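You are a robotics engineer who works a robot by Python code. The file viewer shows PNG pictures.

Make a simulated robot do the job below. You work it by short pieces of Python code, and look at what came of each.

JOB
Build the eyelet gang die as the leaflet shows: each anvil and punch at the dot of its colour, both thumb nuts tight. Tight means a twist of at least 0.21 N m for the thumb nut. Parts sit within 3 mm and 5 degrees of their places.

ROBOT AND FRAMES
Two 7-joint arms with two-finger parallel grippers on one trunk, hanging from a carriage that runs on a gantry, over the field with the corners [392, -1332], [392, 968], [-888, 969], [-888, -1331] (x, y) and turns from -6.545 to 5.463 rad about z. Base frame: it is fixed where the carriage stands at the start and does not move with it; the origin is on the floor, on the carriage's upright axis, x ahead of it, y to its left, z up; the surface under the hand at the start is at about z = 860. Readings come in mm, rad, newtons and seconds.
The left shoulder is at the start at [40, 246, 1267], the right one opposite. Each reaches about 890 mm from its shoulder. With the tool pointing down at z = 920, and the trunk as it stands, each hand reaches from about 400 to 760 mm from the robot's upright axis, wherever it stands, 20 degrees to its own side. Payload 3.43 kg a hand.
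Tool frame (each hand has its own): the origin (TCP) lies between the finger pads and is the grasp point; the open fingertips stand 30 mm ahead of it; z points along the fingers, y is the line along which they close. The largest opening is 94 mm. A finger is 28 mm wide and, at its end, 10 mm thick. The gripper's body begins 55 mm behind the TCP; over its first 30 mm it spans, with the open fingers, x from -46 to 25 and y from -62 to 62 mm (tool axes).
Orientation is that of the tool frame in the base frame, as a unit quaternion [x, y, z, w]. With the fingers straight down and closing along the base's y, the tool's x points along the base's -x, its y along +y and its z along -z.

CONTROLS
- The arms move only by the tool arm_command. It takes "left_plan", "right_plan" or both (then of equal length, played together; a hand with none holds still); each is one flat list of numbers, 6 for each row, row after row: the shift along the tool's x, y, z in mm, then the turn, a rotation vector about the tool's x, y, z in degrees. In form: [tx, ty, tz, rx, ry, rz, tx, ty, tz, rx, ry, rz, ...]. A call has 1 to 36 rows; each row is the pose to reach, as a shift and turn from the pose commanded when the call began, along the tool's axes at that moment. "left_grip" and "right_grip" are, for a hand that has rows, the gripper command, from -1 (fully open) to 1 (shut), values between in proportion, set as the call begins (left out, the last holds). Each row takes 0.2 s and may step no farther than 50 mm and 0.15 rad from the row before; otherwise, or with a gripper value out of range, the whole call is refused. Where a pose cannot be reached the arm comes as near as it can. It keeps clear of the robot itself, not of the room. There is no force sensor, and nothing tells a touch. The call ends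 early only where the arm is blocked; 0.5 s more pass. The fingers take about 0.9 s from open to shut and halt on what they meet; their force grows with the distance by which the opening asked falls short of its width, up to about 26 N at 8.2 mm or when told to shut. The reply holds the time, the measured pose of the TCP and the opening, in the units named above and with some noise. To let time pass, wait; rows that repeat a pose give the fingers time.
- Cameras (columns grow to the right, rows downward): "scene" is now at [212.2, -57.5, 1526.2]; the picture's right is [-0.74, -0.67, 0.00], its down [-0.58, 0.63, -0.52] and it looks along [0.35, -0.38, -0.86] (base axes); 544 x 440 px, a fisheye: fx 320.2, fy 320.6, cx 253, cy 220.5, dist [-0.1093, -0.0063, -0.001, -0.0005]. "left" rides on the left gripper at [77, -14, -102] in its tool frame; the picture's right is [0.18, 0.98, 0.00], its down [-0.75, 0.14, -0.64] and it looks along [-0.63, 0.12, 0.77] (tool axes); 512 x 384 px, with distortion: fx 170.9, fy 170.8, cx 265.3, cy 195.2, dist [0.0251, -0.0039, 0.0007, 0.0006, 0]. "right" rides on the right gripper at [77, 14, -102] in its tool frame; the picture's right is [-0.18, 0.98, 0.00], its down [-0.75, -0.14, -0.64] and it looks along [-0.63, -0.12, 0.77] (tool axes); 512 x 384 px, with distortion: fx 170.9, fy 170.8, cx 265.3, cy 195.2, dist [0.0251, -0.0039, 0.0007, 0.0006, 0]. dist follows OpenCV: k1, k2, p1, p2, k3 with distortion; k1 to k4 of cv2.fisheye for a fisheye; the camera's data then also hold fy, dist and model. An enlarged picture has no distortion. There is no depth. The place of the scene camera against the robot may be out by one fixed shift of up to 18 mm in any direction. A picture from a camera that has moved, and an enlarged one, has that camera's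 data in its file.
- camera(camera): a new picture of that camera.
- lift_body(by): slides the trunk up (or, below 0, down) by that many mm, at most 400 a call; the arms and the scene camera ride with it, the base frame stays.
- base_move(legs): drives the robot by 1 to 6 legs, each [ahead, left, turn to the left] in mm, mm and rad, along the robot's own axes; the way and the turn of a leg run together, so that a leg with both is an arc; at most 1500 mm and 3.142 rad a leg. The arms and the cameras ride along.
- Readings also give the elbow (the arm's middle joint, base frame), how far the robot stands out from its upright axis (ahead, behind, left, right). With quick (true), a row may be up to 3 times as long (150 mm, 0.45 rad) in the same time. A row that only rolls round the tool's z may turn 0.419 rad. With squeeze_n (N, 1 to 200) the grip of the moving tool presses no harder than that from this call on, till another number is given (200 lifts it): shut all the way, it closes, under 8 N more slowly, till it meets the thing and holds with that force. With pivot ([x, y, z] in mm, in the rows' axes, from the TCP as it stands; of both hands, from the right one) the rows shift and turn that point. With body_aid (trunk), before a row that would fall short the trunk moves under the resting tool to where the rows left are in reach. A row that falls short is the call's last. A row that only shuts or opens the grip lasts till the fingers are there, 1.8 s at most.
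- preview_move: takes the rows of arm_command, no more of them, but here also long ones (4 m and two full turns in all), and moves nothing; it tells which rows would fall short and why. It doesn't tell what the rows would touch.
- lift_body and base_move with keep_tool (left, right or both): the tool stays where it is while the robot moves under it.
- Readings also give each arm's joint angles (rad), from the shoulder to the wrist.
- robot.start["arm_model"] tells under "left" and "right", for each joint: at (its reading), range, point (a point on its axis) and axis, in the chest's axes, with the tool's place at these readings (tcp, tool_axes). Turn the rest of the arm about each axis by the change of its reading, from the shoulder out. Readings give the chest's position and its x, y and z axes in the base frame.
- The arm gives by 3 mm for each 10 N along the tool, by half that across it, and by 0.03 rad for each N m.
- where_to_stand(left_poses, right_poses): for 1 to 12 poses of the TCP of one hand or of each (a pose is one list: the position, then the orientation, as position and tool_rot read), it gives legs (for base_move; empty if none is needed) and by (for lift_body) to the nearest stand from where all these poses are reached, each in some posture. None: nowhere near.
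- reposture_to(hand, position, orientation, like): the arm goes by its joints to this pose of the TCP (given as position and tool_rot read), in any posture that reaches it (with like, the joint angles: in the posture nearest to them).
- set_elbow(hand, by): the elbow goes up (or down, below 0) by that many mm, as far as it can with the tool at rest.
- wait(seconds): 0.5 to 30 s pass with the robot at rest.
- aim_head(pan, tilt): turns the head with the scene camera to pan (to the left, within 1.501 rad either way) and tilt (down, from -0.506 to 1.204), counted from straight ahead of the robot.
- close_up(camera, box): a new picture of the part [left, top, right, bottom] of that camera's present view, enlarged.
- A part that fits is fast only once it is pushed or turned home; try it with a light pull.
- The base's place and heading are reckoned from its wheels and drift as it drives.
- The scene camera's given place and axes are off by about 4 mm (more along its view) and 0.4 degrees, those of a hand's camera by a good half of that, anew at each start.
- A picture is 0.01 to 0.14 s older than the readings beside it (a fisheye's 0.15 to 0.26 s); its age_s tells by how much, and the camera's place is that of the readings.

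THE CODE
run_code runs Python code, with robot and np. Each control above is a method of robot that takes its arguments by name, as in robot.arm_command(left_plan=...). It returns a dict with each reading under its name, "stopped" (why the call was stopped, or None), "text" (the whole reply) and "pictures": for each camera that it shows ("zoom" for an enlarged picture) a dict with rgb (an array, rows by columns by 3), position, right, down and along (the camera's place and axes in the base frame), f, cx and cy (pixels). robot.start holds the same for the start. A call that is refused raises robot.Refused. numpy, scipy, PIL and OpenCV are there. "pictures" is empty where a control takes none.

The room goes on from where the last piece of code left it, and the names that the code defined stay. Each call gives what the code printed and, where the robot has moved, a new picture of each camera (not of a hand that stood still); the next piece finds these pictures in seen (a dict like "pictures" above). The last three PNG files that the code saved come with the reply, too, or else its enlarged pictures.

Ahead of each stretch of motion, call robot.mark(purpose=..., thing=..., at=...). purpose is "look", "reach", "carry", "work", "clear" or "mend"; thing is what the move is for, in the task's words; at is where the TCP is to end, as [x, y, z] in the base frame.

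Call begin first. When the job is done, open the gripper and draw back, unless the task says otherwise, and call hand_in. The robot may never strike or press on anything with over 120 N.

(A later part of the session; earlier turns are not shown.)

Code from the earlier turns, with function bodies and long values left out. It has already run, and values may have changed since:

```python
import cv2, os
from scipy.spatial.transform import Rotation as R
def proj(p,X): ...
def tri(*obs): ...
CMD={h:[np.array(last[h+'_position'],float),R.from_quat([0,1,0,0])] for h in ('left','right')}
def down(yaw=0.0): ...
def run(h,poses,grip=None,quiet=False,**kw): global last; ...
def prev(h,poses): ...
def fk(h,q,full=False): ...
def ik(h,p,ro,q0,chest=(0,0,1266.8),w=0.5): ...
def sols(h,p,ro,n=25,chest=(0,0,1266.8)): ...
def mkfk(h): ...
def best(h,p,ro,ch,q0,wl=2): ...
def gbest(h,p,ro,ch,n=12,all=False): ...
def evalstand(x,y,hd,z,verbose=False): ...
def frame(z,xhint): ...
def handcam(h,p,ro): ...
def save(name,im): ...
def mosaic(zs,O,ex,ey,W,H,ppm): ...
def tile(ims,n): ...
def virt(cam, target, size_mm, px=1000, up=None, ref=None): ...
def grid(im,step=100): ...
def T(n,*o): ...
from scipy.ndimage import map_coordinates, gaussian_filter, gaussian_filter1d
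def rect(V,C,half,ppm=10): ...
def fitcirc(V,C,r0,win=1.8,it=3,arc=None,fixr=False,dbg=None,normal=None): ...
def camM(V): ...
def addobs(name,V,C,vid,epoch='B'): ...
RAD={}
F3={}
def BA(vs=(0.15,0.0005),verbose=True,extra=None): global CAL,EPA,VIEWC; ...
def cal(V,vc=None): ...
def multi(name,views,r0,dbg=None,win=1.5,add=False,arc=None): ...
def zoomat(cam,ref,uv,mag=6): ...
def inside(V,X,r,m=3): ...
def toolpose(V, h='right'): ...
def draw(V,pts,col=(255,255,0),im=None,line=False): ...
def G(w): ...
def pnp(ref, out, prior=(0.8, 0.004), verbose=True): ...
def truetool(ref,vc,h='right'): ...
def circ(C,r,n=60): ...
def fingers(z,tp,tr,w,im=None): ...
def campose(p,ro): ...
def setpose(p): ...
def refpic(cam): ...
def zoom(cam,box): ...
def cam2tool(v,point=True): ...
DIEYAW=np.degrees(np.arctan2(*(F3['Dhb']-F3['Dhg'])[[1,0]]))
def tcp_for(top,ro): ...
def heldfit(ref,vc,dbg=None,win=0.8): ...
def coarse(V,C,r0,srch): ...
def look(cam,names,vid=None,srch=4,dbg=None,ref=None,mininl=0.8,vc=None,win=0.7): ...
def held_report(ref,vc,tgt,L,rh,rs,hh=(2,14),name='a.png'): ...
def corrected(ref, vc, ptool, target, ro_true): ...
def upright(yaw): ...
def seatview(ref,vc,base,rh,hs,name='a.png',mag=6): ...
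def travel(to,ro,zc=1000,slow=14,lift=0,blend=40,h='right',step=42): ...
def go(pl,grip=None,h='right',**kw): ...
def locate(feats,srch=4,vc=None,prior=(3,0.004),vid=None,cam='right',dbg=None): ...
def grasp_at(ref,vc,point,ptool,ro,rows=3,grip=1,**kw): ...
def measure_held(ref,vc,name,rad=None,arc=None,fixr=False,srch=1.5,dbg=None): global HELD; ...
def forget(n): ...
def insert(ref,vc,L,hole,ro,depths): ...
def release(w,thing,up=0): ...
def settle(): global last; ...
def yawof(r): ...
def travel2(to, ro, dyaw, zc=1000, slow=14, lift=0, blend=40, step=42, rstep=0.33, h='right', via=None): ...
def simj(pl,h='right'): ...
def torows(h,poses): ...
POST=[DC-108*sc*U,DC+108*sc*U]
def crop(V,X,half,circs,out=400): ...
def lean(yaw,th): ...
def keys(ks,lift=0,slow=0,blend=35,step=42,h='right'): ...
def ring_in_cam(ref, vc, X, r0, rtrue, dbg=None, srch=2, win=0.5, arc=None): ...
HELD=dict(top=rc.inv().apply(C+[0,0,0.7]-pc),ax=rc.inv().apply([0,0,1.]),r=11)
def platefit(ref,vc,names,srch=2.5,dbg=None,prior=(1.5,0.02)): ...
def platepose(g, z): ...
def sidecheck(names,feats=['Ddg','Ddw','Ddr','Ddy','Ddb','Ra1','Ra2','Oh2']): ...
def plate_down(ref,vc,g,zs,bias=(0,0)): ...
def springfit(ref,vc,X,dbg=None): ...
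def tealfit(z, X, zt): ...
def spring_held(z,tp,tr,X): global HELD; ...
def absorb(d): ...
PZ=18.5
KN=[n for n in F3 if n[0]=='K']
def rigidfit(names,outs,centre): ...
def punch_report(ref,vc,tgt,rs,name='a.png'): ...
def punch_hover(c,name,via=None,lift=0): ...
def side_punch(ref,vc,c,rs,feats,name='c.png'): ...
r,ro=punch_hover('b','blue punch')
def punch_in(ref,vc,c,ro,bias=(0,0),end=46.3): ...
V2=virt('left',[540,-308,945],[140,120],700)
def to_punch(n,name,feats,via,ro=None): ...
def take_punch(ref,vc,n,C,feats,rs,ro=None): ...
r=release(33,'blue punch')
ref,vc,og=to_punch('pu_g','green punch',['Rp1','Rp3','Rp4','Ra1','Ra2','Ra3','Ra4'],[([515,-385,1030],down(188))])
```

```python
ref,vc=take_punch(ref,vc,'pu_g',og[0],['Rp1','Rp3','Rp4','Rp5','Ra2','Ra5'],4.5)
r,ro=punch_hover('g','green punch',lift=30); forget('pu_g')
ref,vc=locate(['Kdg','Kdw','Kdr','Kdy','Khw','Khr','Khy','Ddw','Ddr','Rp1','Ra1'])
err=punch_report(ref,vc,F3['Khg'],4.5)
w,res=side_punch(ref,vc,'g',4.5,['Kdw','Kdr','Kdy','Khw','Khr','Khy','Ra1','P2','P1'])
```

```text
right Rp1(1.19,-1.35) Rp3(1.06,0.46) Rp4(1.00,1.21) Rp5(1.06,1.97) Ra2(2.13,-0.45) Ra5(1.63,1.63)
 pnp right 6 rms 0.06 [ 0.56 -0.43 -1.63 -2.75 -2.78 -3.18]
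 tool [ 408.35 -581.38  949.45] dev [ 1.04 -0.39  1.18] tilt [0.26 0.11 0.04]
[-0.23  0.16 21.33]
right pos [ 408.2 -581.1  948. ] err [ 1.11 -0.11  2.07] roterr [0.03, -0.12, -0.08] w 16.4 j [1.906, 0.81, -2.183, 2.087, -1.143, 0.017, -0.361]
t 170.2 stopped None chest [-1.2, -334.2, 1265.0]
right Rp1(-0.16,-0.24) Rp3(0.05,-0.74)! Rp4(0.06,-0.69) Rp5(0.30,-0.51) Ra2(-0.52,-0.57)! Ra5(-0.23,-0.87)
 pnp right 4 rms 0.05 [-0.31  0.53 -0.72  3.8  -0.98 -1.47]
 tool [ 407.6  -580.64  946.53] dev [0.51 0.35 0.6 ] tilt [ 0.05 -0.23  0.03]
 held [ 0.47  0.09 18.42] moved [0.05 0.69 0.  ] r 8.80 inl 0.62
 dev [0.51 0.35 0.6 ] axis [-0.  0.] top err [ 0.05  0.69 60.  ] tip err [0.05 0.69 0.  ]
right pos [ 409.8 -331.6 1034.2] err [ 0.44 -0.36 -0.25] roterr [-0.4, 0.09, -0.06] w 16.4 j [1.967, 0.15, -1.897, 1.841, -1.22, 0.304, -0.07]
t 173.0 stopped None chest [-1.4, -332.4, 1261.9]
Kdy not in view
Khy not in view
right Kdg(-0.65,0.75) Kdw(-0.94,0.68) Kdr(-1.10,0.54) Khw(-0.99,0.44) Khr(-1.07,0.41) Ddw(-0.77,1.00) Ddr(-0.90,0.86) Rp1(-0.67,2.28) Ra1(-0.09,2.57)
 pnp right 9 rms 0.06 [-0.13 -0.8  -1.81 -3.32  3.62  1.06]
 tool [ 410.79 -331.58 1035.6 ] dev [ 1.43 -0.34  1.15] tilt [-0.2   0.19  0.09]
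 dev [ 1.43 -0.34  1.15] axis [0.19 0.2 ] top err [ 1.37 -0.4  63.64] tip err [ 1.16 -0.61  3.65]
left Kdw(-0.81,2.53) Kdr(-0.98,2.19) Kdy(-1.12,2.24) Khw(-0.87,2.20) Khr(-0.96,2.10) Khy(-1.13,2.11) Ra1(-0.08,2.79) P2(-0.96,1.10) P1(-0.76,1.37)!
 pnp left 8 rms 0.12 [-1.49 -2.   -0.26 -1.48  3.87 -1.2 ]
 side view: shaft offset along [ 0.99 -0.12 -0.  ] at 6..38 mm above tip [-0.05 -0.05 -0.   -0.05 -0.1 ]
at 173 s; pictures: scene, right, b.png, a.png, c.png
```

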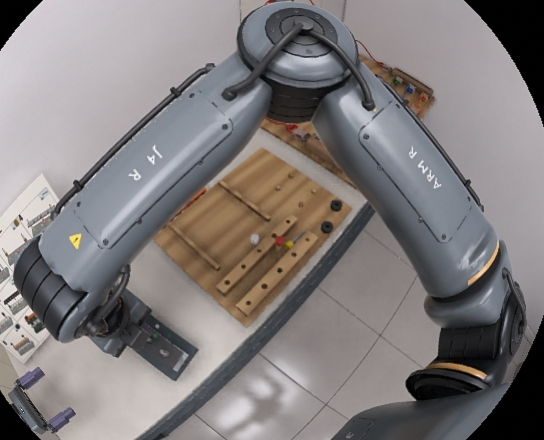

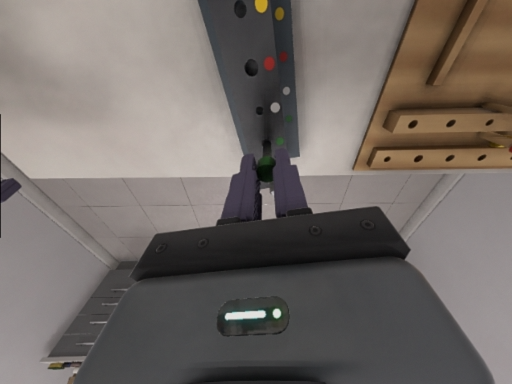

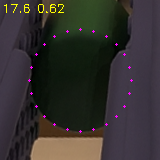

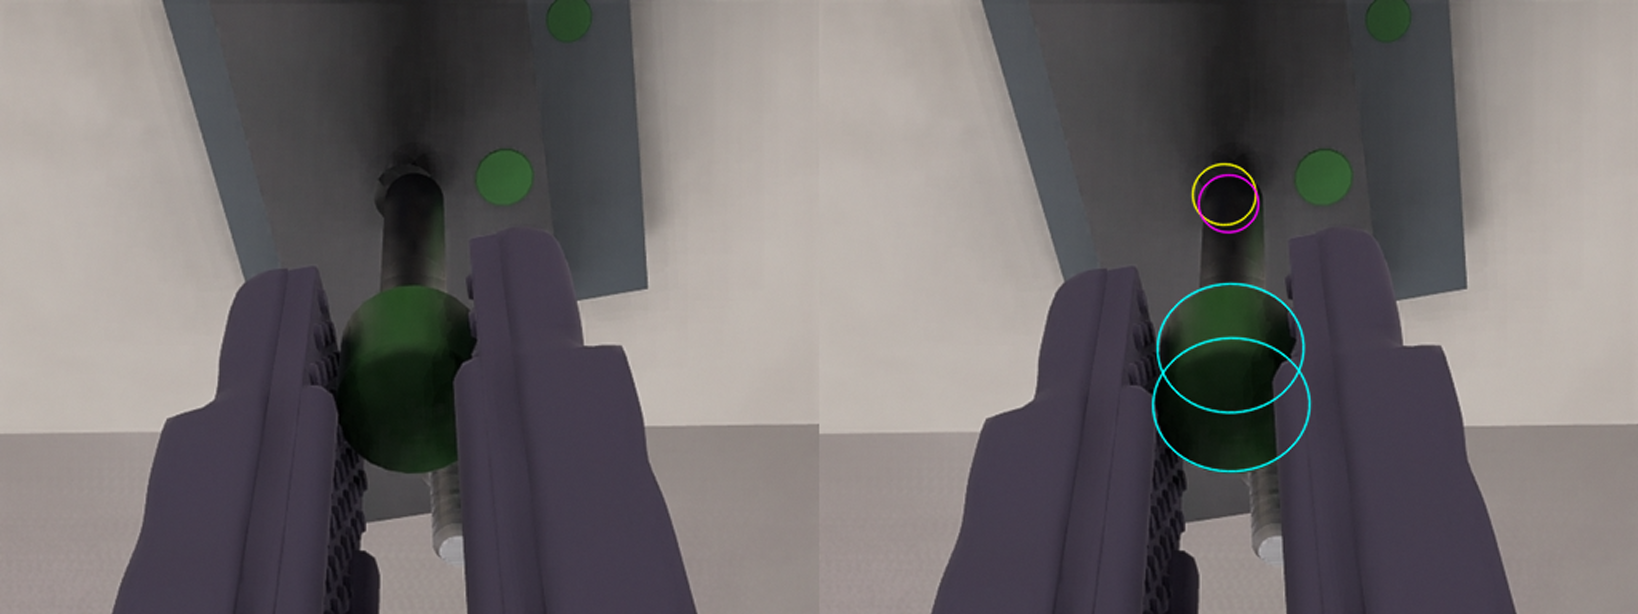

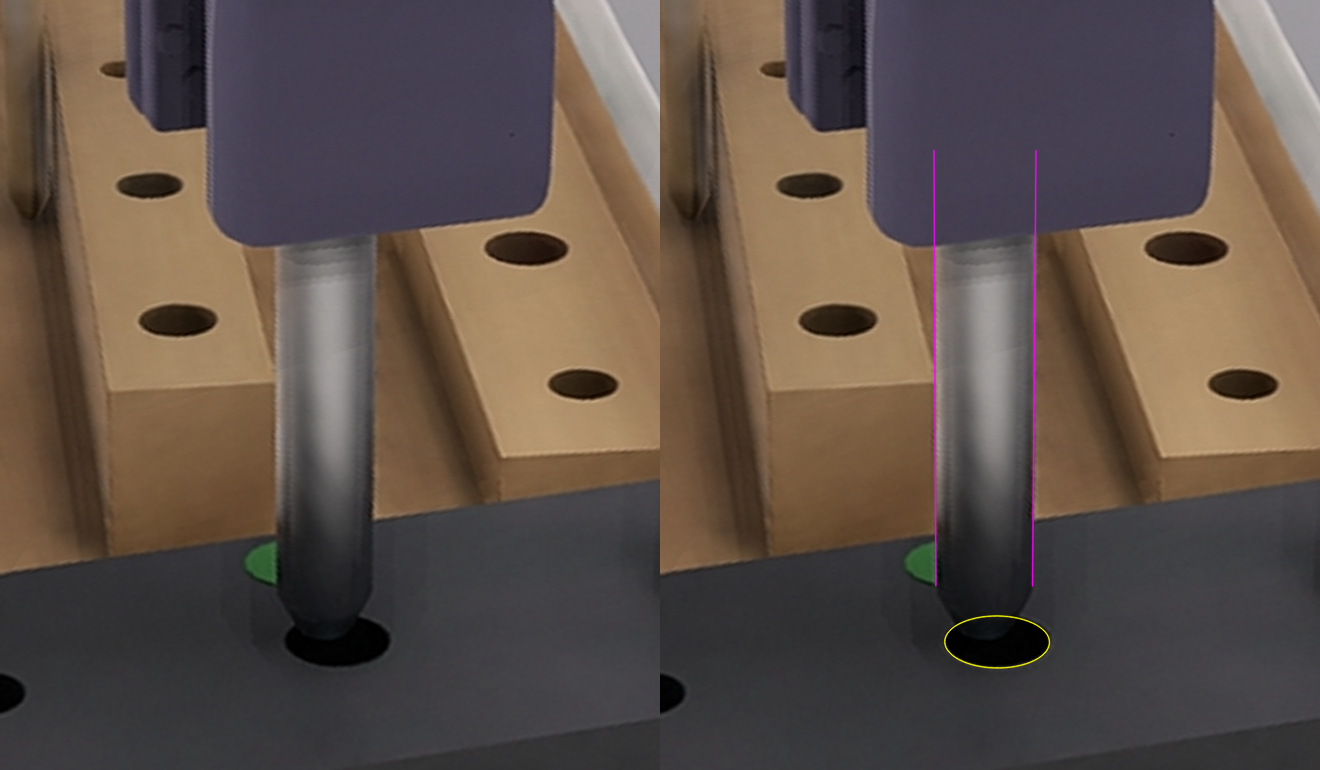

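```python
r=punch_in(ref,vc,'g',ro,(0.1,0.3))
ref,vc=locate(['Kdw','Kdr','Khw','Khr','Ddw','Ddr','Rp1','Ra1'],vc=vc)
err=punch_report(ref,vc,F3['Khg'],4.5)
assert err[2]<-44
r=release(33,'green punch'); print(r['right_width'])
ref,vc,ow=to_punch('pu_w','white punch',['Rp1','Rp4','Rp5','Ra1','Ra2','Ra5'],[([420,-400,1030],down(188))])
```

```text
right pos [ 408.3 -331.8  985.7] err [ 0.26 -1.2   1.19] roterr [-0.23, -0.02, 0.14] w 16.4 j [1.883, 0.131, -1.962, 1.838, -1.157, 0.199, -0.063]
t 174.8 stopped None chest [-0.3, -333.6, 1265.0]
right Kdw(1.01,0.65) Kdr(0.42,0.47) Khw(1.00,0.24) Khr(0.49,0.13) Ddw(1.16,0.77) Ddr(0.75,0.66) Rp1(1.28,2.27) Ra1(1.36,1.93)
 pnp right 8 rms 0.20 [ 0.46  0.34 -3.2  -6.41  2.97 -0.06]
 tool [ 409.15 -331.45  987.69] dev [ 1.11 -0.85  3.19] tilt [-0.12  0.37  0.11]
 dev [ 1.11 -0.85  3.19] axis [ 0.18 -0.07] top err [-0.27 -0.18 15.74] tip err [ -0.46  -0.11 -44.26]
31.7
right pos [ 427.  -634.8  965. ] err [ 2.72  0.49 -0.64] roterr [0.23, -0.23, 0.34] w 32.8 j [1.991, 0.918, -2.239, 2.018, -1.169, 0.089, -0.548]
t 178.4 stopped None chest [-0.1, -333.4, 1266.3]
right Rp1(-1.63,-1.21) Rp4(-2.87,-0.52) Rp5(-3.27,-0.45) Ra1(-1.33,-0.81) Ra2(3.11,-1.53)! Ra5(-3.42,-0.13)
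 pnp right 5 rms 0.05 [-1.04 -1.49 -2.12  0.64  1.3  -7.58]
 tool [ 426.98 -634.85  966.26] dev [2.7  0.43 0.62] tilt [ 0.21 -0.08  0.38]
right pu_w(0.15,-0.21)
at 178 s; pictures: scene, right, a.png, b.png
```

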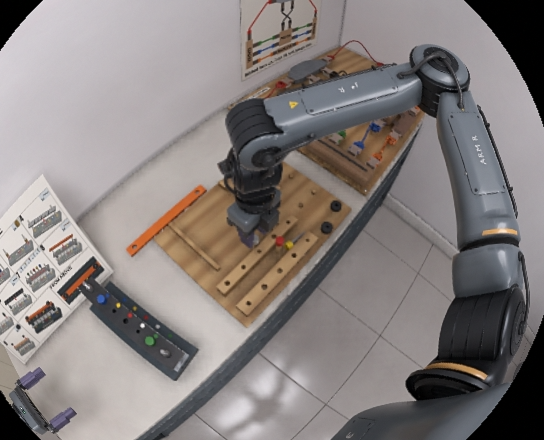

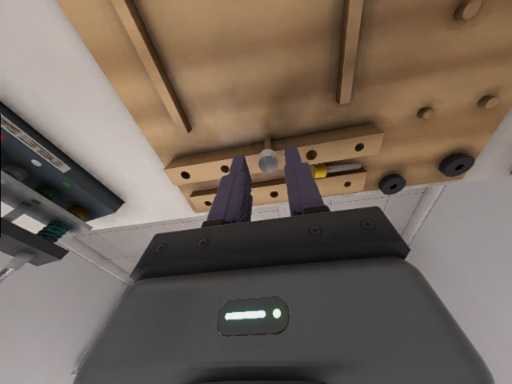

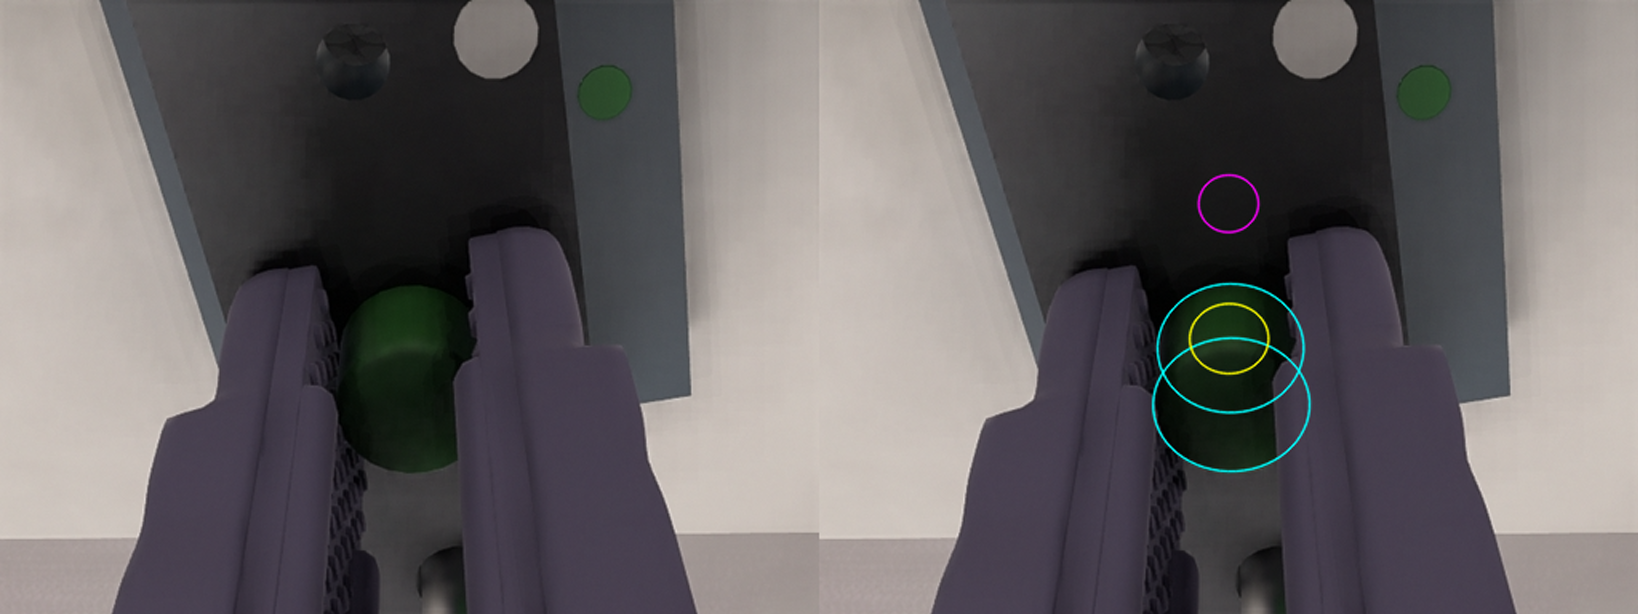

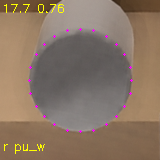

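```python
def refit_K(names):
    sref,svc=locate(['Oh1','Oh2','Rp5','Ra5','Ra4','Ra1','Ddb','Ddy','Ddr','Ddw','Ddg'],cam='scene',prior=(2,0.002),srch=3)
    o=look('scene',names,ref=sref,vc=svc,srch=1.5); ok=[n for n in o if o[n][4]]
    A=np.array([F3[n][:2] for n in ok]); B=np.array([o[n][0][:2] for n in ok]); c=A.mean(0); t=(B-A).mean(0)
    a=A-c; b=B-B.mean(0); th=(a[:,0]*b[:,1]-a[:,1]*b[:,0]).sum()/((a*a).sum()+300)
    for n in KN: F3[n][:2]=c+t+R.from_rotvec([0,0,th]).apply(np.r_[F3[n][:2]-c,0])[:2]
    print('plate shift',t,'turn',np.degrees(th),F3['Kh1']-POST[0],F3['Kh2']-POST[1])
refit_K(['Khw','Khr','Khy','Kdw','Kdr','Kdy','Kdg'])
lref,lvc=locate(['Kdw','Kdr','Kdy','Khw','Khr','Khy','Ra1','P2'],cam='left',srch=3)
V2=cal(virt('left',[476,-320,945],[260,120],1400,ref=lref),lvc); im=V2['rgb'].copy()
for c in 'gb':
    for h in (0.3,13.7): im=draw(V2,circ(F3['Kh'+c]+[0,0,h],9),im=im,line=True)
save('c.png',im)
```

```text
scene Oh1(0.24,0.99) Oh2(-0.04,1.11) Rp5(-0.07,1.24) Ra5(0.01,1.20) Ra4(-0.02,1.22) Ra1(0.05,1.22) Ddb(0.36,1.06) Ddy(0.37,1.09) Ddr(0.36,1.11) Ddw(0.39,1.11) Ddg(0.39,1.15)
 pnp scene 11 rms 0.05 [ 0.71 -0.15  0.32  0.79  0.07 -0.88]
scene Khw(-0.99,-0.29) Khr(-0.95,-0.25) Khy(-0.88,-0.19) Kdw(-0.98,-0.17) Kdr(-0.96,-0.17) Kdy(-0.88,-0.15) Kdg(-1.06,-0.19)
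plate shift [-0.96 -0.2 ] turn -0.0008874654981076522 [-0.51  0.32 72.06] [-0.71  0.36 71.7 ]
left Kdw(-0.76,2.51) Kdr(-0.90,2.21) Kdy(-0.96,2.18) Khw(-0.75,2.20) Khr(-0.86,2.08) Khy(-0.93,1.98) Ra1(-0.07,2.82) P2(-1.01,1.07)
 pnp left 8 rms 0.10 [-1.15 -1.83 -0.48 -1.55  3.61 -1.96]
at 178 s; pictures: c.png
```

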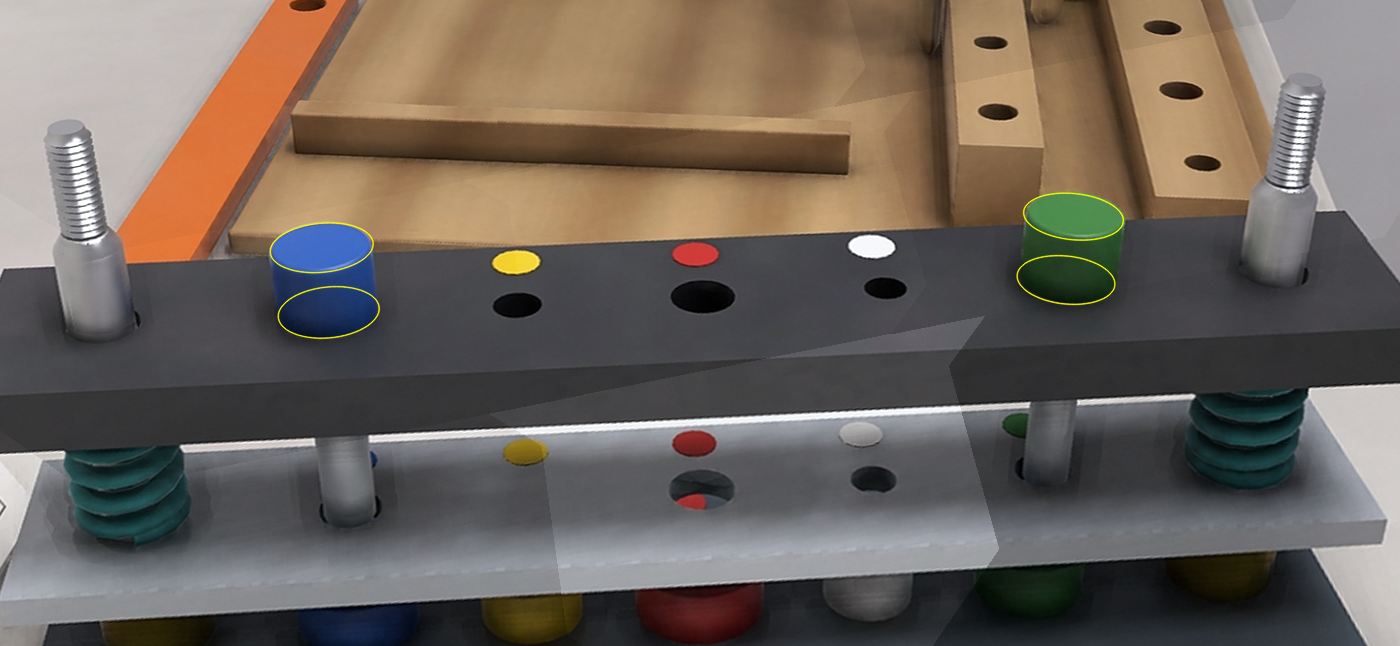

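```python
r=settle(); ref,vc=locate(['Rp1','Rp4','Rp5','Ra1','Ra5'],vc=vc,srch=3)
ref,vc=take_punch(ref,vc,'pu_w',ow[0],['Rp1','Rp4','Rp5','Ra1','Ra5'],3.5)
r,ro=punch_hover('w','white punch',lift=30); forget('pu_w')
ref,vc=locate(['Kdw','Kdr','Kdy','Khr','Khy','Ddr','Ddy','Rp1','Ra1'])
err=punch_report(ref,vc,F3['Khw'],3.5)
w,res=side_punch(ref,vc,'w',3.5,['Kdr','Kdy','Khr','Khy','Ra1','P2','P1'])
```

```text
right Rp1(0.11,0.21) Rp4(0.12,-0.18) Rp5(0.20,-0.30) Ra1(0.15,0.07) Ra5(-0.02,-0.25)
 pnp right 5 rms 0.05 [-0.95 -1.65 -1.59 -0.25  0.84 -7.59]
 tool [ 426.67 -634.83  965.82] dev [2.39 0.46 0.17] tilt [ 0.24 -0.03  0.36]
right Rp1(2.31,-0.15) Rp4(2.78,0.55) Rp5(3.04,0.91) Ra1(3.02,-0.54) Ra5(3.57,0.93)
 pnp right 5 rms 0.06 [-0.32 -0.33 -1.09 -4.82  1.1  -4.36]
 tool [ 422.54 -635.74  947.46] dev [0.5  0.11 0.99] tilt [0.16 0.25 0.23]
[ 1.98 -0.28 19.31]
right pos [ 424.7 -635.3  946.7] err [0.77 0.21 0.55] roterr [0.05, -0.21, 0.0] w 16.4 j [1.911, 0.932, -2.187, 2.011, -1.18, 0.031, -0.548]
t 181.2 stopped None chest [-0.7, -333.0, 1263.7]
right Rp1(-0.70,-0.32) Rp4(-0.21,-0.36) Rp5(0.03,-0.24) Ra1(-1.15,-0.14) Ra5(-0.46,-0.54)
 pnp right 5 rms 0.04 [-0.67  0.69 -1.18  2.01  0.19 -2.29]
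 tool [ 424.47 -634.94  947.34] dev [0.54 0.57 1.19] tilt [ 0.05 -0.13  0.11]
 held [-0.04  0.04 19.2 ] moved [0.13 0.48 0.  ] r 8.80 inl 0.56
 dev [0.54 0.57 1.19] axis [0. 0.] top err [ 0.13  0.48 60.  ] tip err [0.13 0.48 0.  ]
right pos [ 442.5 -326.  1035. ] err [ 0.15 -0.51 -0.18] roterr [0.09, -0.18, -0.17] w 16.4 j [1.953, 0.12, -1.925, 1.717, -1.211, 0.323, -0.159]
t 184.6 stopped None chest [-0.3, -333.0, 1266.2]
right Kdw(-0.19,0.58) Kdr(-0.30,0.57) Kdy(-0.45,0.55) Khr(-0.34,0.41) Khy(-0.50,0.42) Ddr(-0.54,0.42) Ddy(-0.66,0.38) Rp1(-0.32,0.46) Ra1(-0.42,0.31)
 pnp right 9 rms 0.04 [ 1.    0.52 -0.89  2.01 -2.55 -0.98]
 tool [ 442.71 -326.16 1036.04] dev [ 0.36 -0.67  0.86] tilt [ 0.15 -0.12 -0.05]
 dev [ 0.36 -0.67  0.86] axis [-0.12 -0.15] top err [ 0.4  -0.62 63.36] tip err [ 0.52 -0.47  3.36]
left Kdr(-0.86,1.96) Kdy(-0.95,1.92) Khr(-0.89,1.88) Khy(-0.98,1.79) Ra1(-0.20,2.42) P2(-1.03,0.92) P1(-0.75,1.26)
 pnp left 7 rms 0.18 [-1.32 -0.83  0.5   1.6   1.49  1.37]
 side view: shaft offset along [ 1.   -0.03  0.  ] at 6..38 mm above tip [-0.25 -0.25 -0.25 -0.25 -0.2 ]
at 185 s; pictures: scene, right, b.png, a.png, c.png
```

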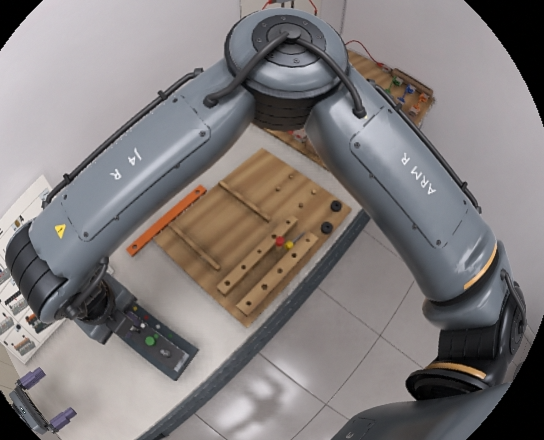

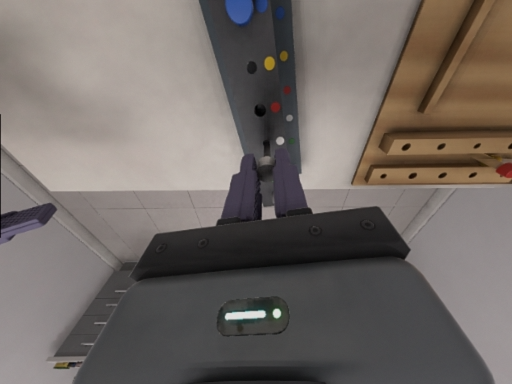

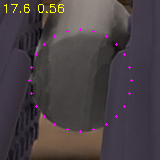

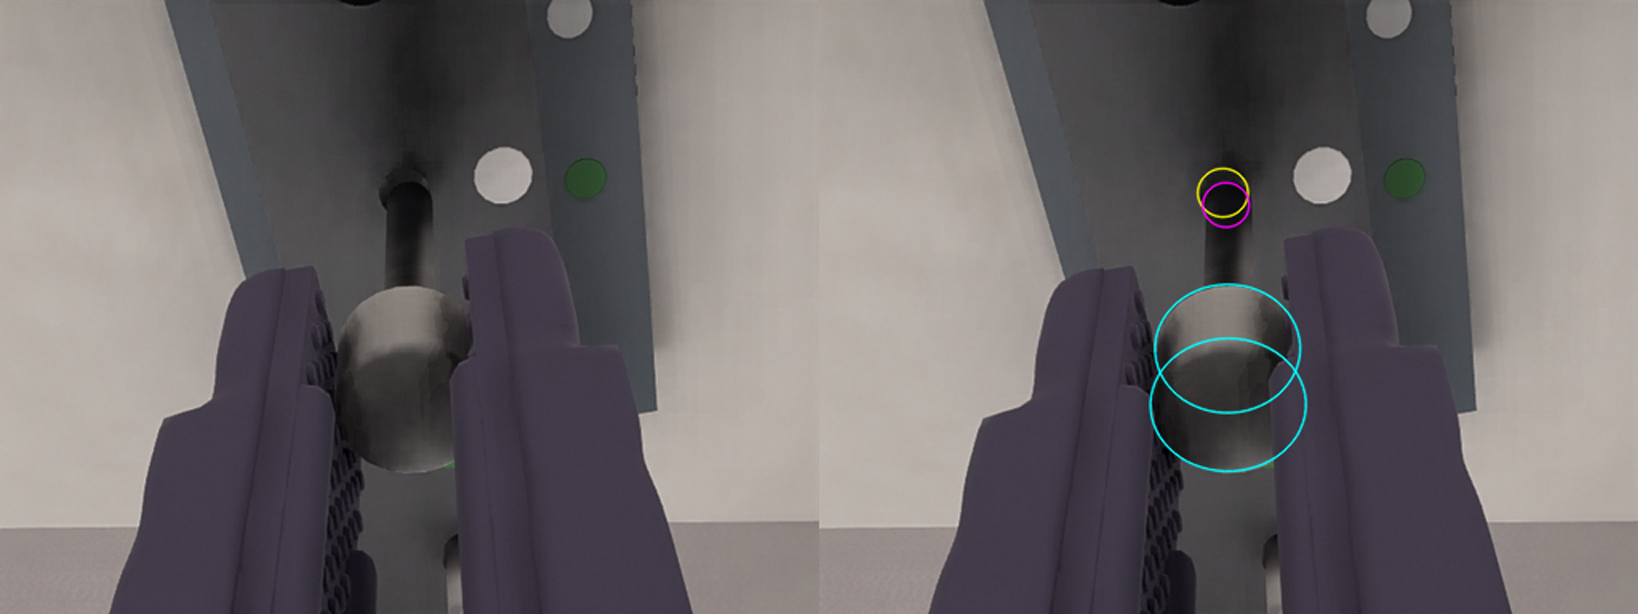

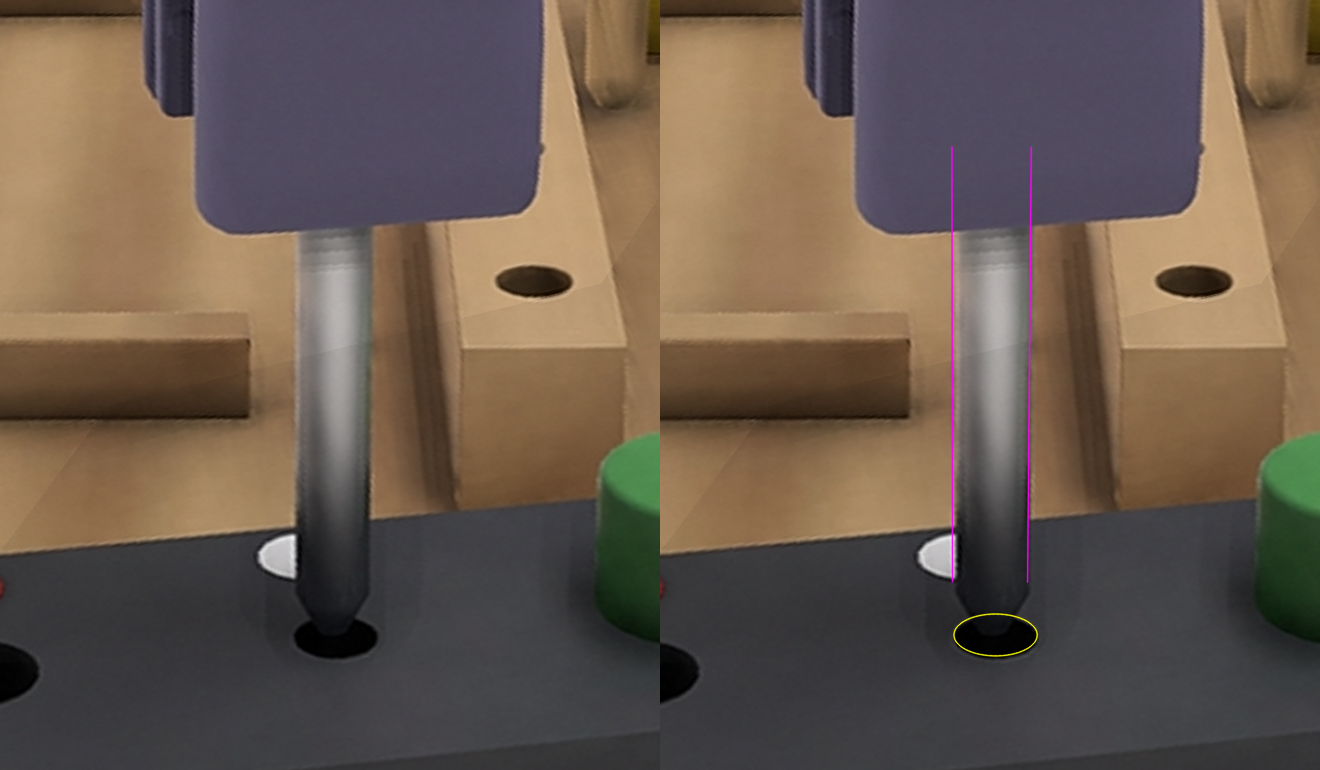

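```python
r=punch_in(ref,vc,'w',ro,(0.25,0.2))
ref,vc=locate(['Kdr','Kdy','Khr','Khy','Ddr','Ddy','Rp1','Ra1'],vc=vc)
err=punch_report(ref,vc,F3['Khw'],3.5)
assert err[2]<-43.5
r=release(33,'white punch'); print(r['right_width'])
F3['Rp2']=(F3['Rp1']+F3['Rp3'])/2; RAD['Rp2']=5.1
ref,vc,orr=to_punch('pu_r','red punch',['Rp1','Rp2','Rp3','Rp4','Rp5','Ra1','Ra2','Ra5'],[([435,-400,1030],down(188))])
```

```text
right pos [ 442.9 -323.8  986.4] err [0.67 0.82 0.88] roterr [-0.04, 0.25, -0.11] w 16.4 j [1.881, 0.089, -1.991, 1.688, -1.15, 0.262, -0.159]
t 186.4 stopped None chest [0.2, -333.1, 1263.9]
right Kdr(0.19,-0.35) Kdy(-0.21,-0.42) Khr(0.14,-0.60) Khy(-0.24,-0.62) Ddr(0.28,-0.07) Ddy(0.02,-0.13) Rp1(1.58,2.42) Ra1(2.64,2.63)
 pnp right 8 rms 0.05 [ 0.07  0.73 -2.66 -2.6  -0.48  1.67]
 tool [ 443.11 -324.63  988.24] dev [ 0.87 -0.02  2.72] tilt [-0.04  0.15 -0.09]
 dev [ 0.87 -0.02  2.72] axis [0.27 0.19] top err [ 0.67  0.79 15.56] tip err [  0.39   0.6  -44.44]
33.3
right pos [ 385.  -667.   966.9] err [2.24 0.36 0.99] roterr [-0.23, 0.0, 0.34] w 33.3 j [2.042, 1.082, -2.264, 2.145, -1.232, 0.037, -0.588]
t 190.0 stopped None chest [0.2, -333.0, 1264.0]
right Rp1(-0.62,-2.41) Rp2(-0.90,-2.01) Rp3(-1.20,-1.66) Rp4(-1.53,-1.21)! Rp5(-1.81,-0.70) Ra1(-0.08,-1.93) Ra2(-0.36,-1.61) Ra5(-1.35,-0.25)
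 pnp right 7 rms 0.04 [-2.08 -0.35 -2.35 -0.57  5.2  -4.38]
 tool [ 384.72 -666.26  967.54] dev [1.97 1.1  1.62] tilt [-0.06  0.04  0.38]
right pu_r(0.55,-0.15)
at 190 s; pictures: scene, right, a.png, b.png
```

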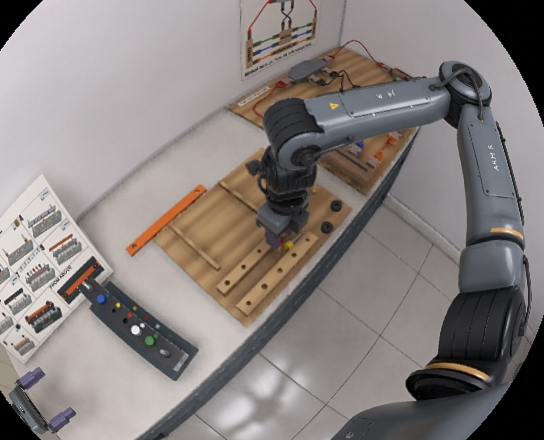

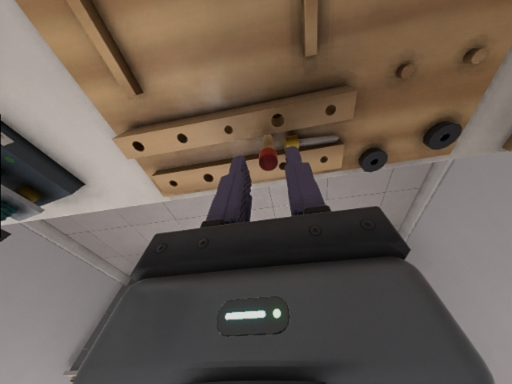

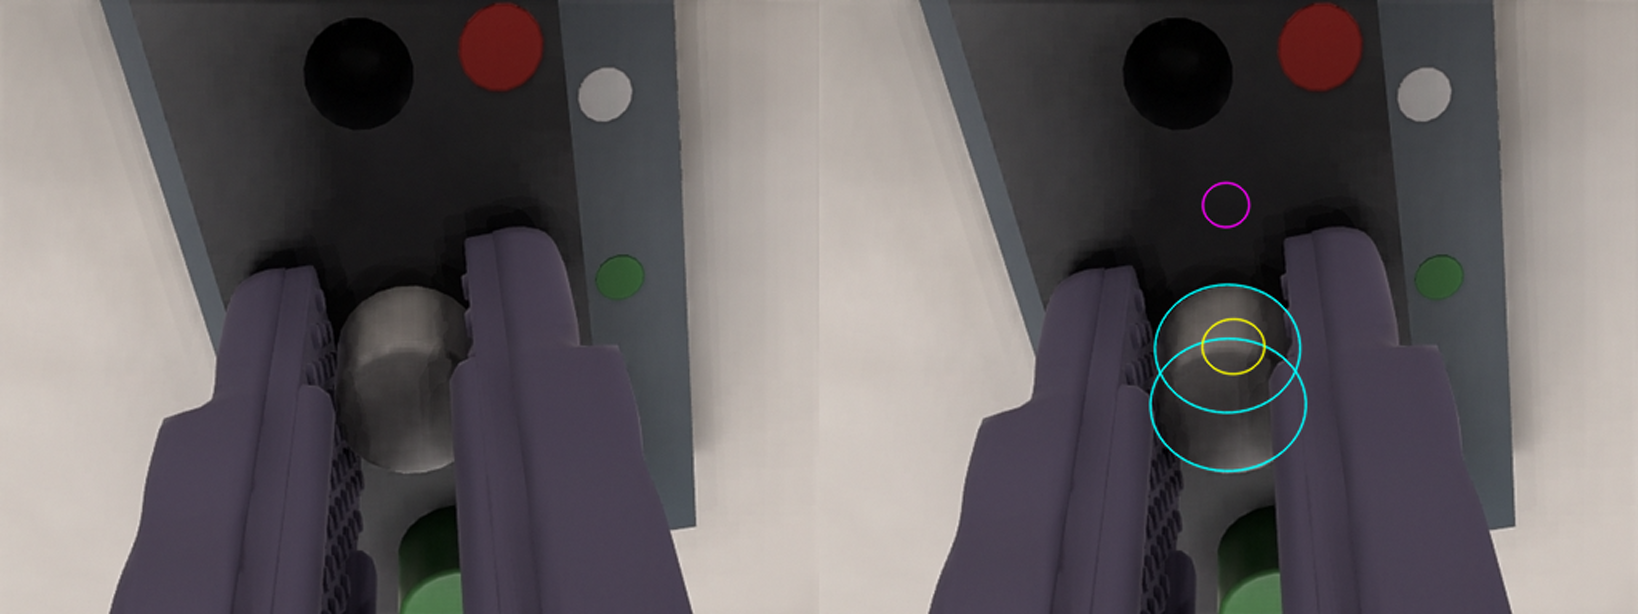

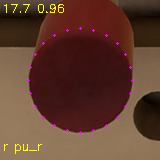

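```python
refit_K(['Khr','Khy','Kdr','Kdy'])
Y1=cal(virt('right',[378,-715,878],[110,80],1300,up=[1,0,0],ref=ref),vc); save('y1.png',grid(Y1['rgb']))
vc_half=vc*0.55
ref,vc=take_punch(ref,vc_half,'pu_r',orr[0],['Rp1','Rp2','Rp3','Rp4','Rp5','Ra1','Ra2','Ra5'],5.5)
Y2=cal(virt('right',[378,-715,878],[110,80],1300,up=[1,0,0],ref=ref),vc)
r,ro=punch_hover('r','red punch',lift=30); forget('pu_r')
ref,vc=locate(['Kdr','Kdy','Khy','Ddy','Ddb','Ddr','Rp1','Ra1'])
err=punch_report(ref,vc,F3['Khr'],5.5)
w,res=side_punch(ref,vc,'r',5.5,['Kdy','Khy','Ra1','P2','P1','Rp1'])
save('y1.png',grid(Y1['rgb']))
```

```text
scene Oh1(0.27,1.11) Oh2(-0.11,1.21) Rp5(2.06,0.80)! Ra5(-0.02,1.30) Ra4(0.01,1.33) Ra1(0.20,1.31) Ddb(0.33,1.15) Ddy(0.33,1.19) Ddr(0.35,1.21) Ddw(0.35,1.22) Ddg(0.36,1.23)
 pnp scene 10 rms 0.04 [ 0.89 -0.21  0.32  0.8  -0.06 -0.76]
scene Khr(-0.10,-0.08) Khy(-0.01,-0.05) Kdr(-0.10,-0.01) Kdy(-0.01,0.02)
plate shift [-0.05 -0.03] turn 0.026837834095520416 [-0.56  0.23 72.06] [-0.78  0.37 71.7 ]
right Rp1(-0.31,0.89) Rp2(-0.22,0.70) Rp3(-0.11,0.55) Rp4(0.04,0.16)! Rp5(0.15,0.22) Ra1(-0.33,0.64) Ra2(-0.28,0.55) Ra5(-0.01,0.28)
 pnp right 7 rms 0.05 [-0.71 -0.6  -0.99 -1.41  2.12 -0.68]
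 tool [ 383.25 -667.75  946.51] dev [1.03 0.25 0.49] tilt [-0.05  0.09  0.11]
[ 0.08 -0.26 18.09]
right pos [ 383.8 -667.9  946.2] err [ 1.52 -0.24 -0.73] roterr [-0.28, 0.09, -0.12] w 16.7 j [1.969, 1.089, -2.241, 2.126, -1.213, -0.009, -0.599]
t 192.1 stopped None chest [-0.4, -332.0, 1263.6]
right Rp1(-0.85,1.11) Rp2(-0.76,0.77) Rp3(-0.67,0.48) Rp4(-0.53,0.19)! Rp5(-0.38,-0.04) Ra1(-1.05,0.94) Ra2(-0.99,0.64) Ra5(-0.63,0.03)
 pnp right 7 rms 0.05 [-0.67 -1.37 -0.67 -1.63  2.18  1.4 ]
 tool [ 383.64 -667.52  946.69] dev [ 1.36  0.14 -0.24] tilt [-0.13  0.12  0.02]
 held [-0.32  0.26 18.28] moved [ 0.  -0.3  0. ] r 8.80 inl 0.58
 dev [ 1.36  0.14 -0.24] axis [-0.  0.] top err [ 0.  -0.3 60. ] tip err [ 0.  -0.3  0. ]
right pos [ 476.8 -318.4 1033.2] err [ 0.74  0.99 -1.  ] roterr [0.08, -0.01, 0.17] w 16.7 j [1.962, 0.061, -1.983, 1.564, -1.185, 0.393, -0.257]
t 195.6 stopped None chest [-0.5, -333.3, 1264.5]
right Kdr(-0.66,-0.93) Kdy(-0.75,-1.14) Khy(-0.70,-1.27) Ddy(-1.08,-1.39) Ddb(-1.23,-1.50) Ddr(-1.00,-1.19) Rp1(-1.94,-0.72) Ra1(-1.88,-0.44)
 pnp right 8 rms 0.04 [-0.82  0.25 -1.43  1.5   0.42 -5.71]
 tool [ 476.95 -318.6  1035.34] dev [0.89 0.79 1.14] tilt [ 0.19 -0.09  0.27]
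 dev [0.89 0.79 1.14] axis [-0.09 -0.19] top err [ 0.92  0.85 63.64] tip err [1.01 1.05 3.64]
left Kdy(-1.03,2.07) Khy(-1.04,1.90) Ra1(-0.23,2.55) P2(-1.14,1.09) P1(-0.79,1.40) Rp1(-0.48,2.35)
 pnp left 6 rms 0.17 [-1.41 -0.88  0.42  1.37  1.51  1.37]
 side view: shaft offset along [1.   0.08 0.  ] at 6..38 mm above tip [-0.55 -0.55 -0.55 -0.5  -0.45]
at 196 s; pictures: scene, right, a.png, c.png, y1.png
```

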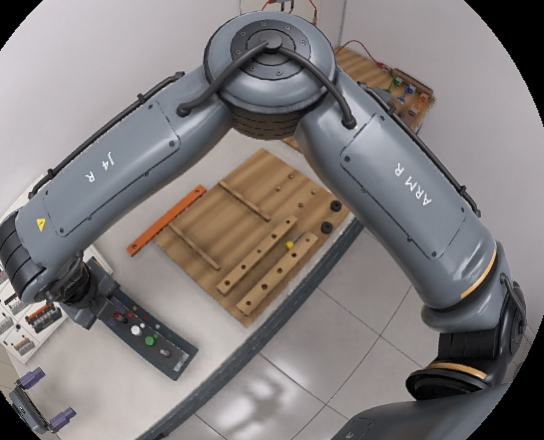

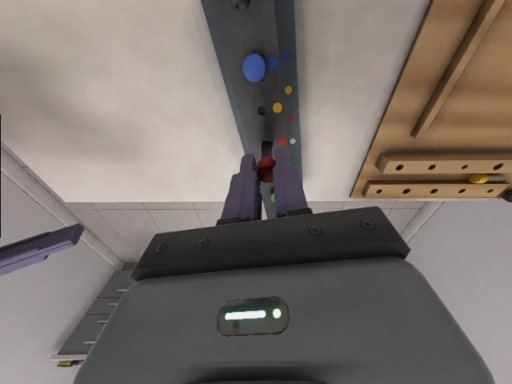

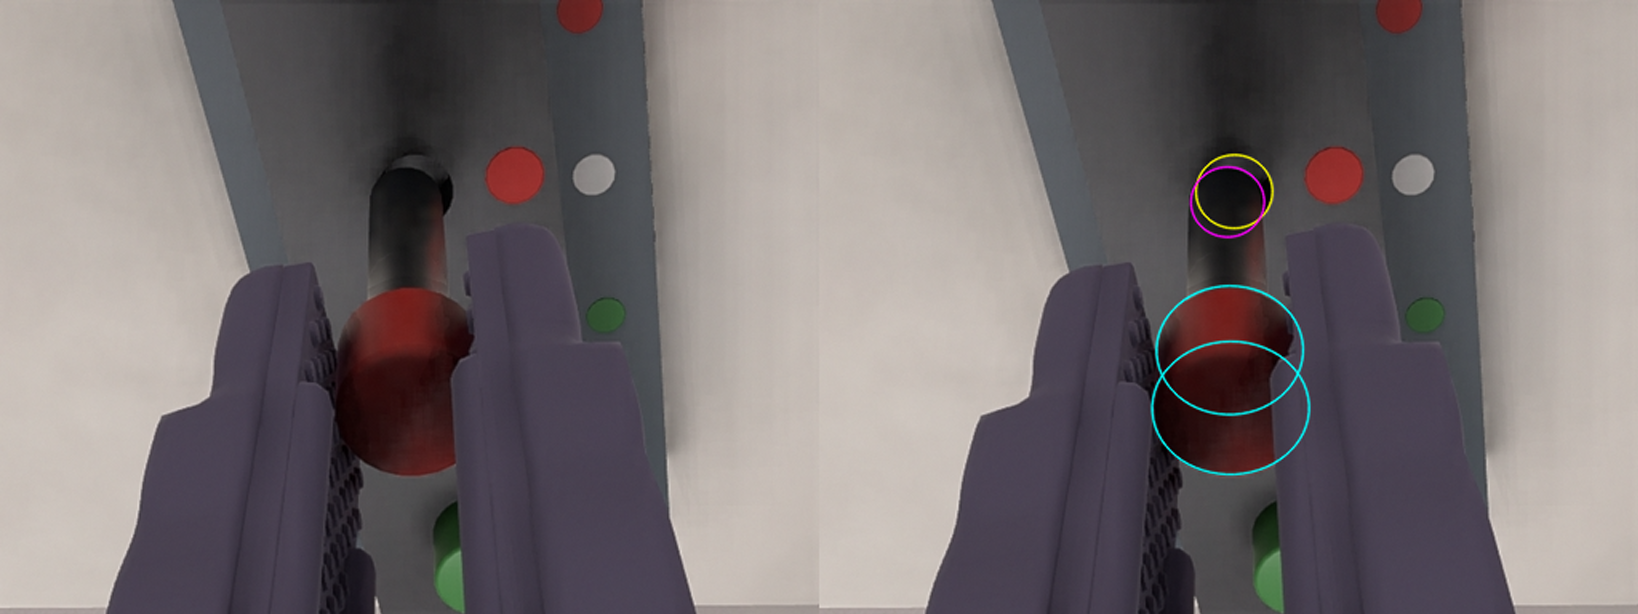

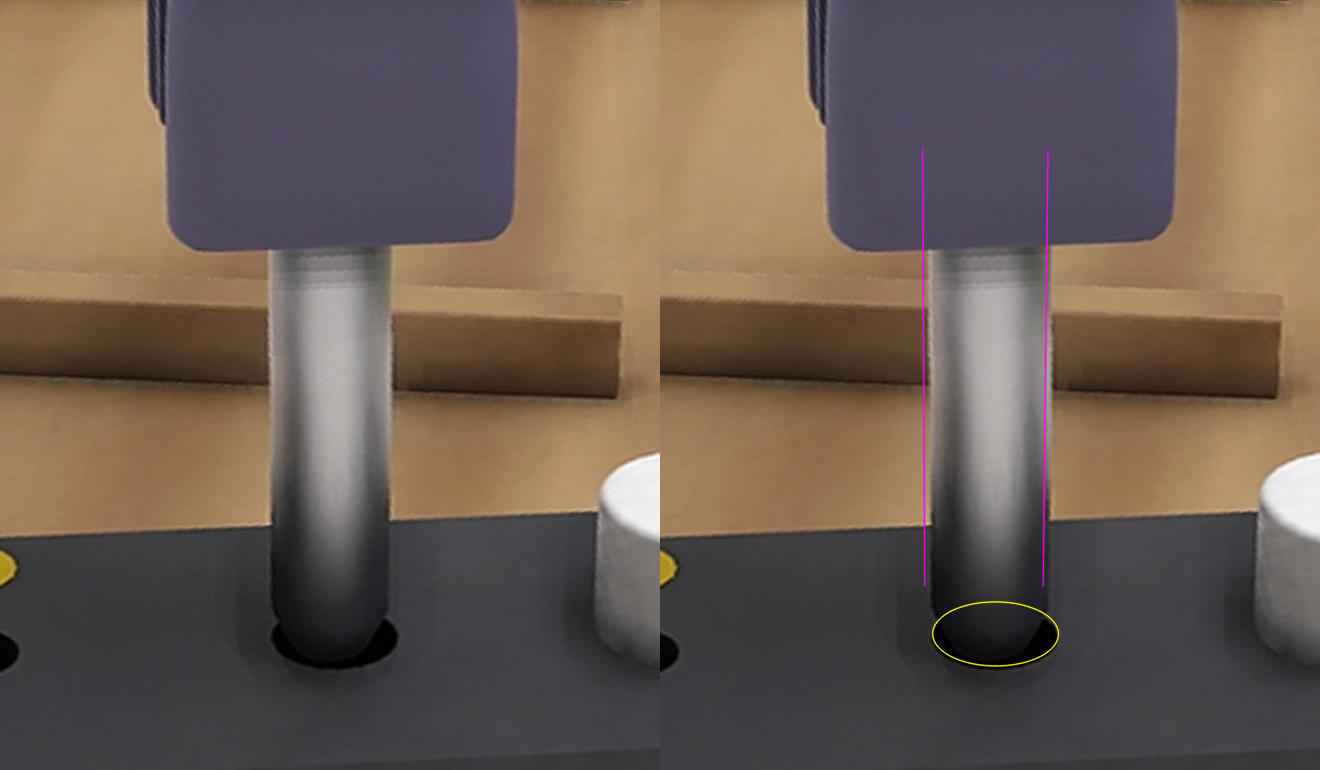

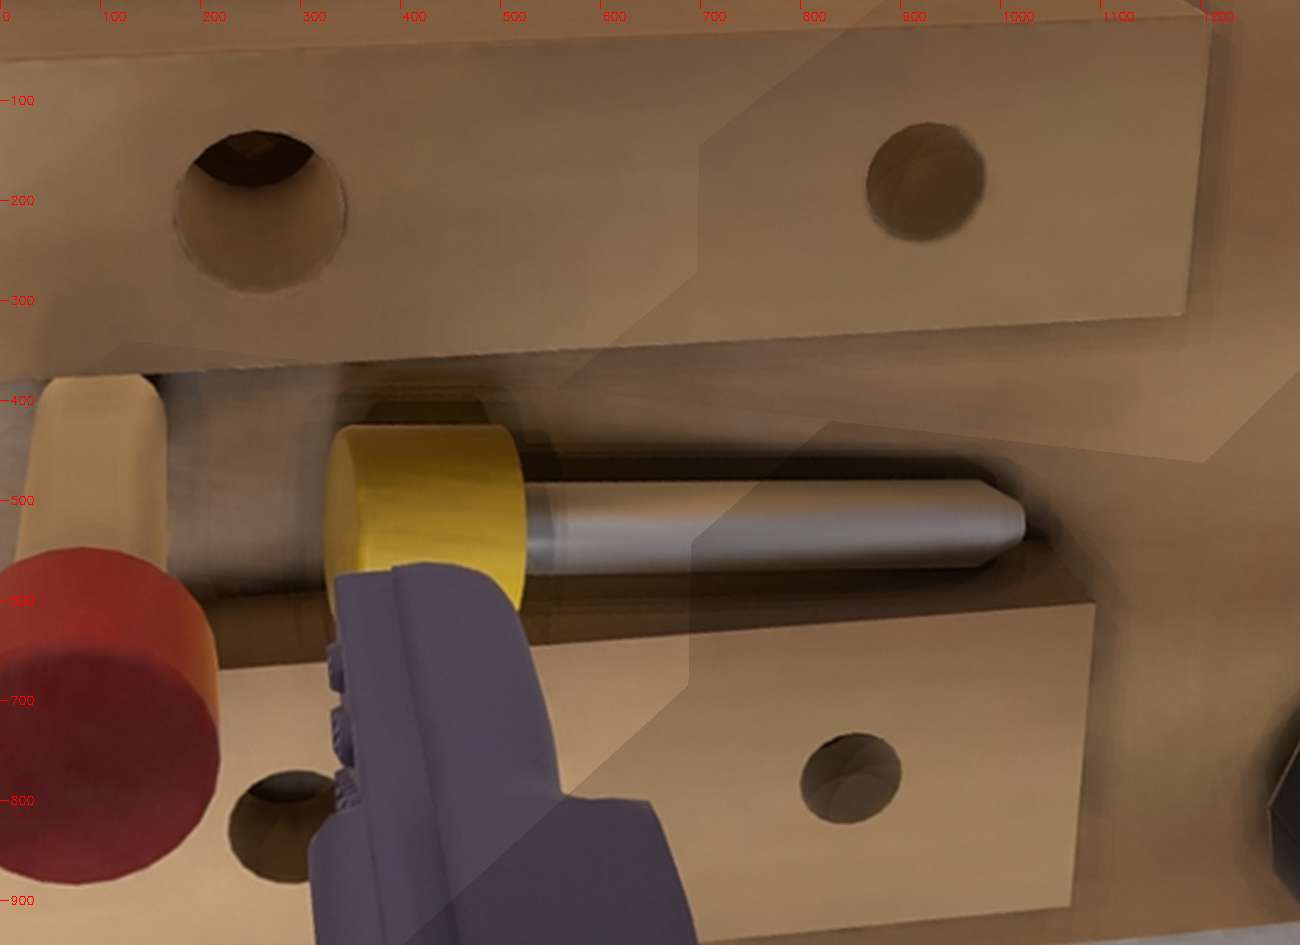

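```python
import inspect
robot.mark(purpose='carry',thing='red punch',at=[float(x) for x in (F3['Khr']+[0,0,32])])
r=punch_in(ref,vc,'r',ro,(0.4,0.1))
ref,vc=locate(['Kdy','Khy','Ddy','Ddb','Rp1','Ra1'],vc=vc)
punch_report(ref,vc,F3['Khr'],5.5)
```

```text
right pos [ 475.7 -319.7  986.1] err [0.13 0.37 1.84] roterr [0.15, 0.0, -0.02] w 16.7 j [1.874, 0.047, -2.025, 1.546, -1.141, 0.316, -0.248]
t 197.3 stopped None chest [-0.3, -333.1, 1264.6]
right Kdy(0.93,1.09) Khy(0.84,0.79) Ddy(0.91,1.30) Ddb(0.50,1.43) Rp1(3.41,3.57) Ra1(4.50,3.49)
 pnp right 6 rms 0.05 [ 0.11  1.41 -3.25 -1.63 -1.46 -1.12]
 tool [ 476.43 -319.98  987.78] dev [0.86 0.09 3.52] tilt [ 0.11  0.09 -0.01]
 dev [0.86 0.09 3.52] axis [0.18 0.08] top err [ 0.31 -0.62 16.08] tip err [  0.12  -0.71 -43.92]
at 197 s; pictures: scene, right, a.png
```

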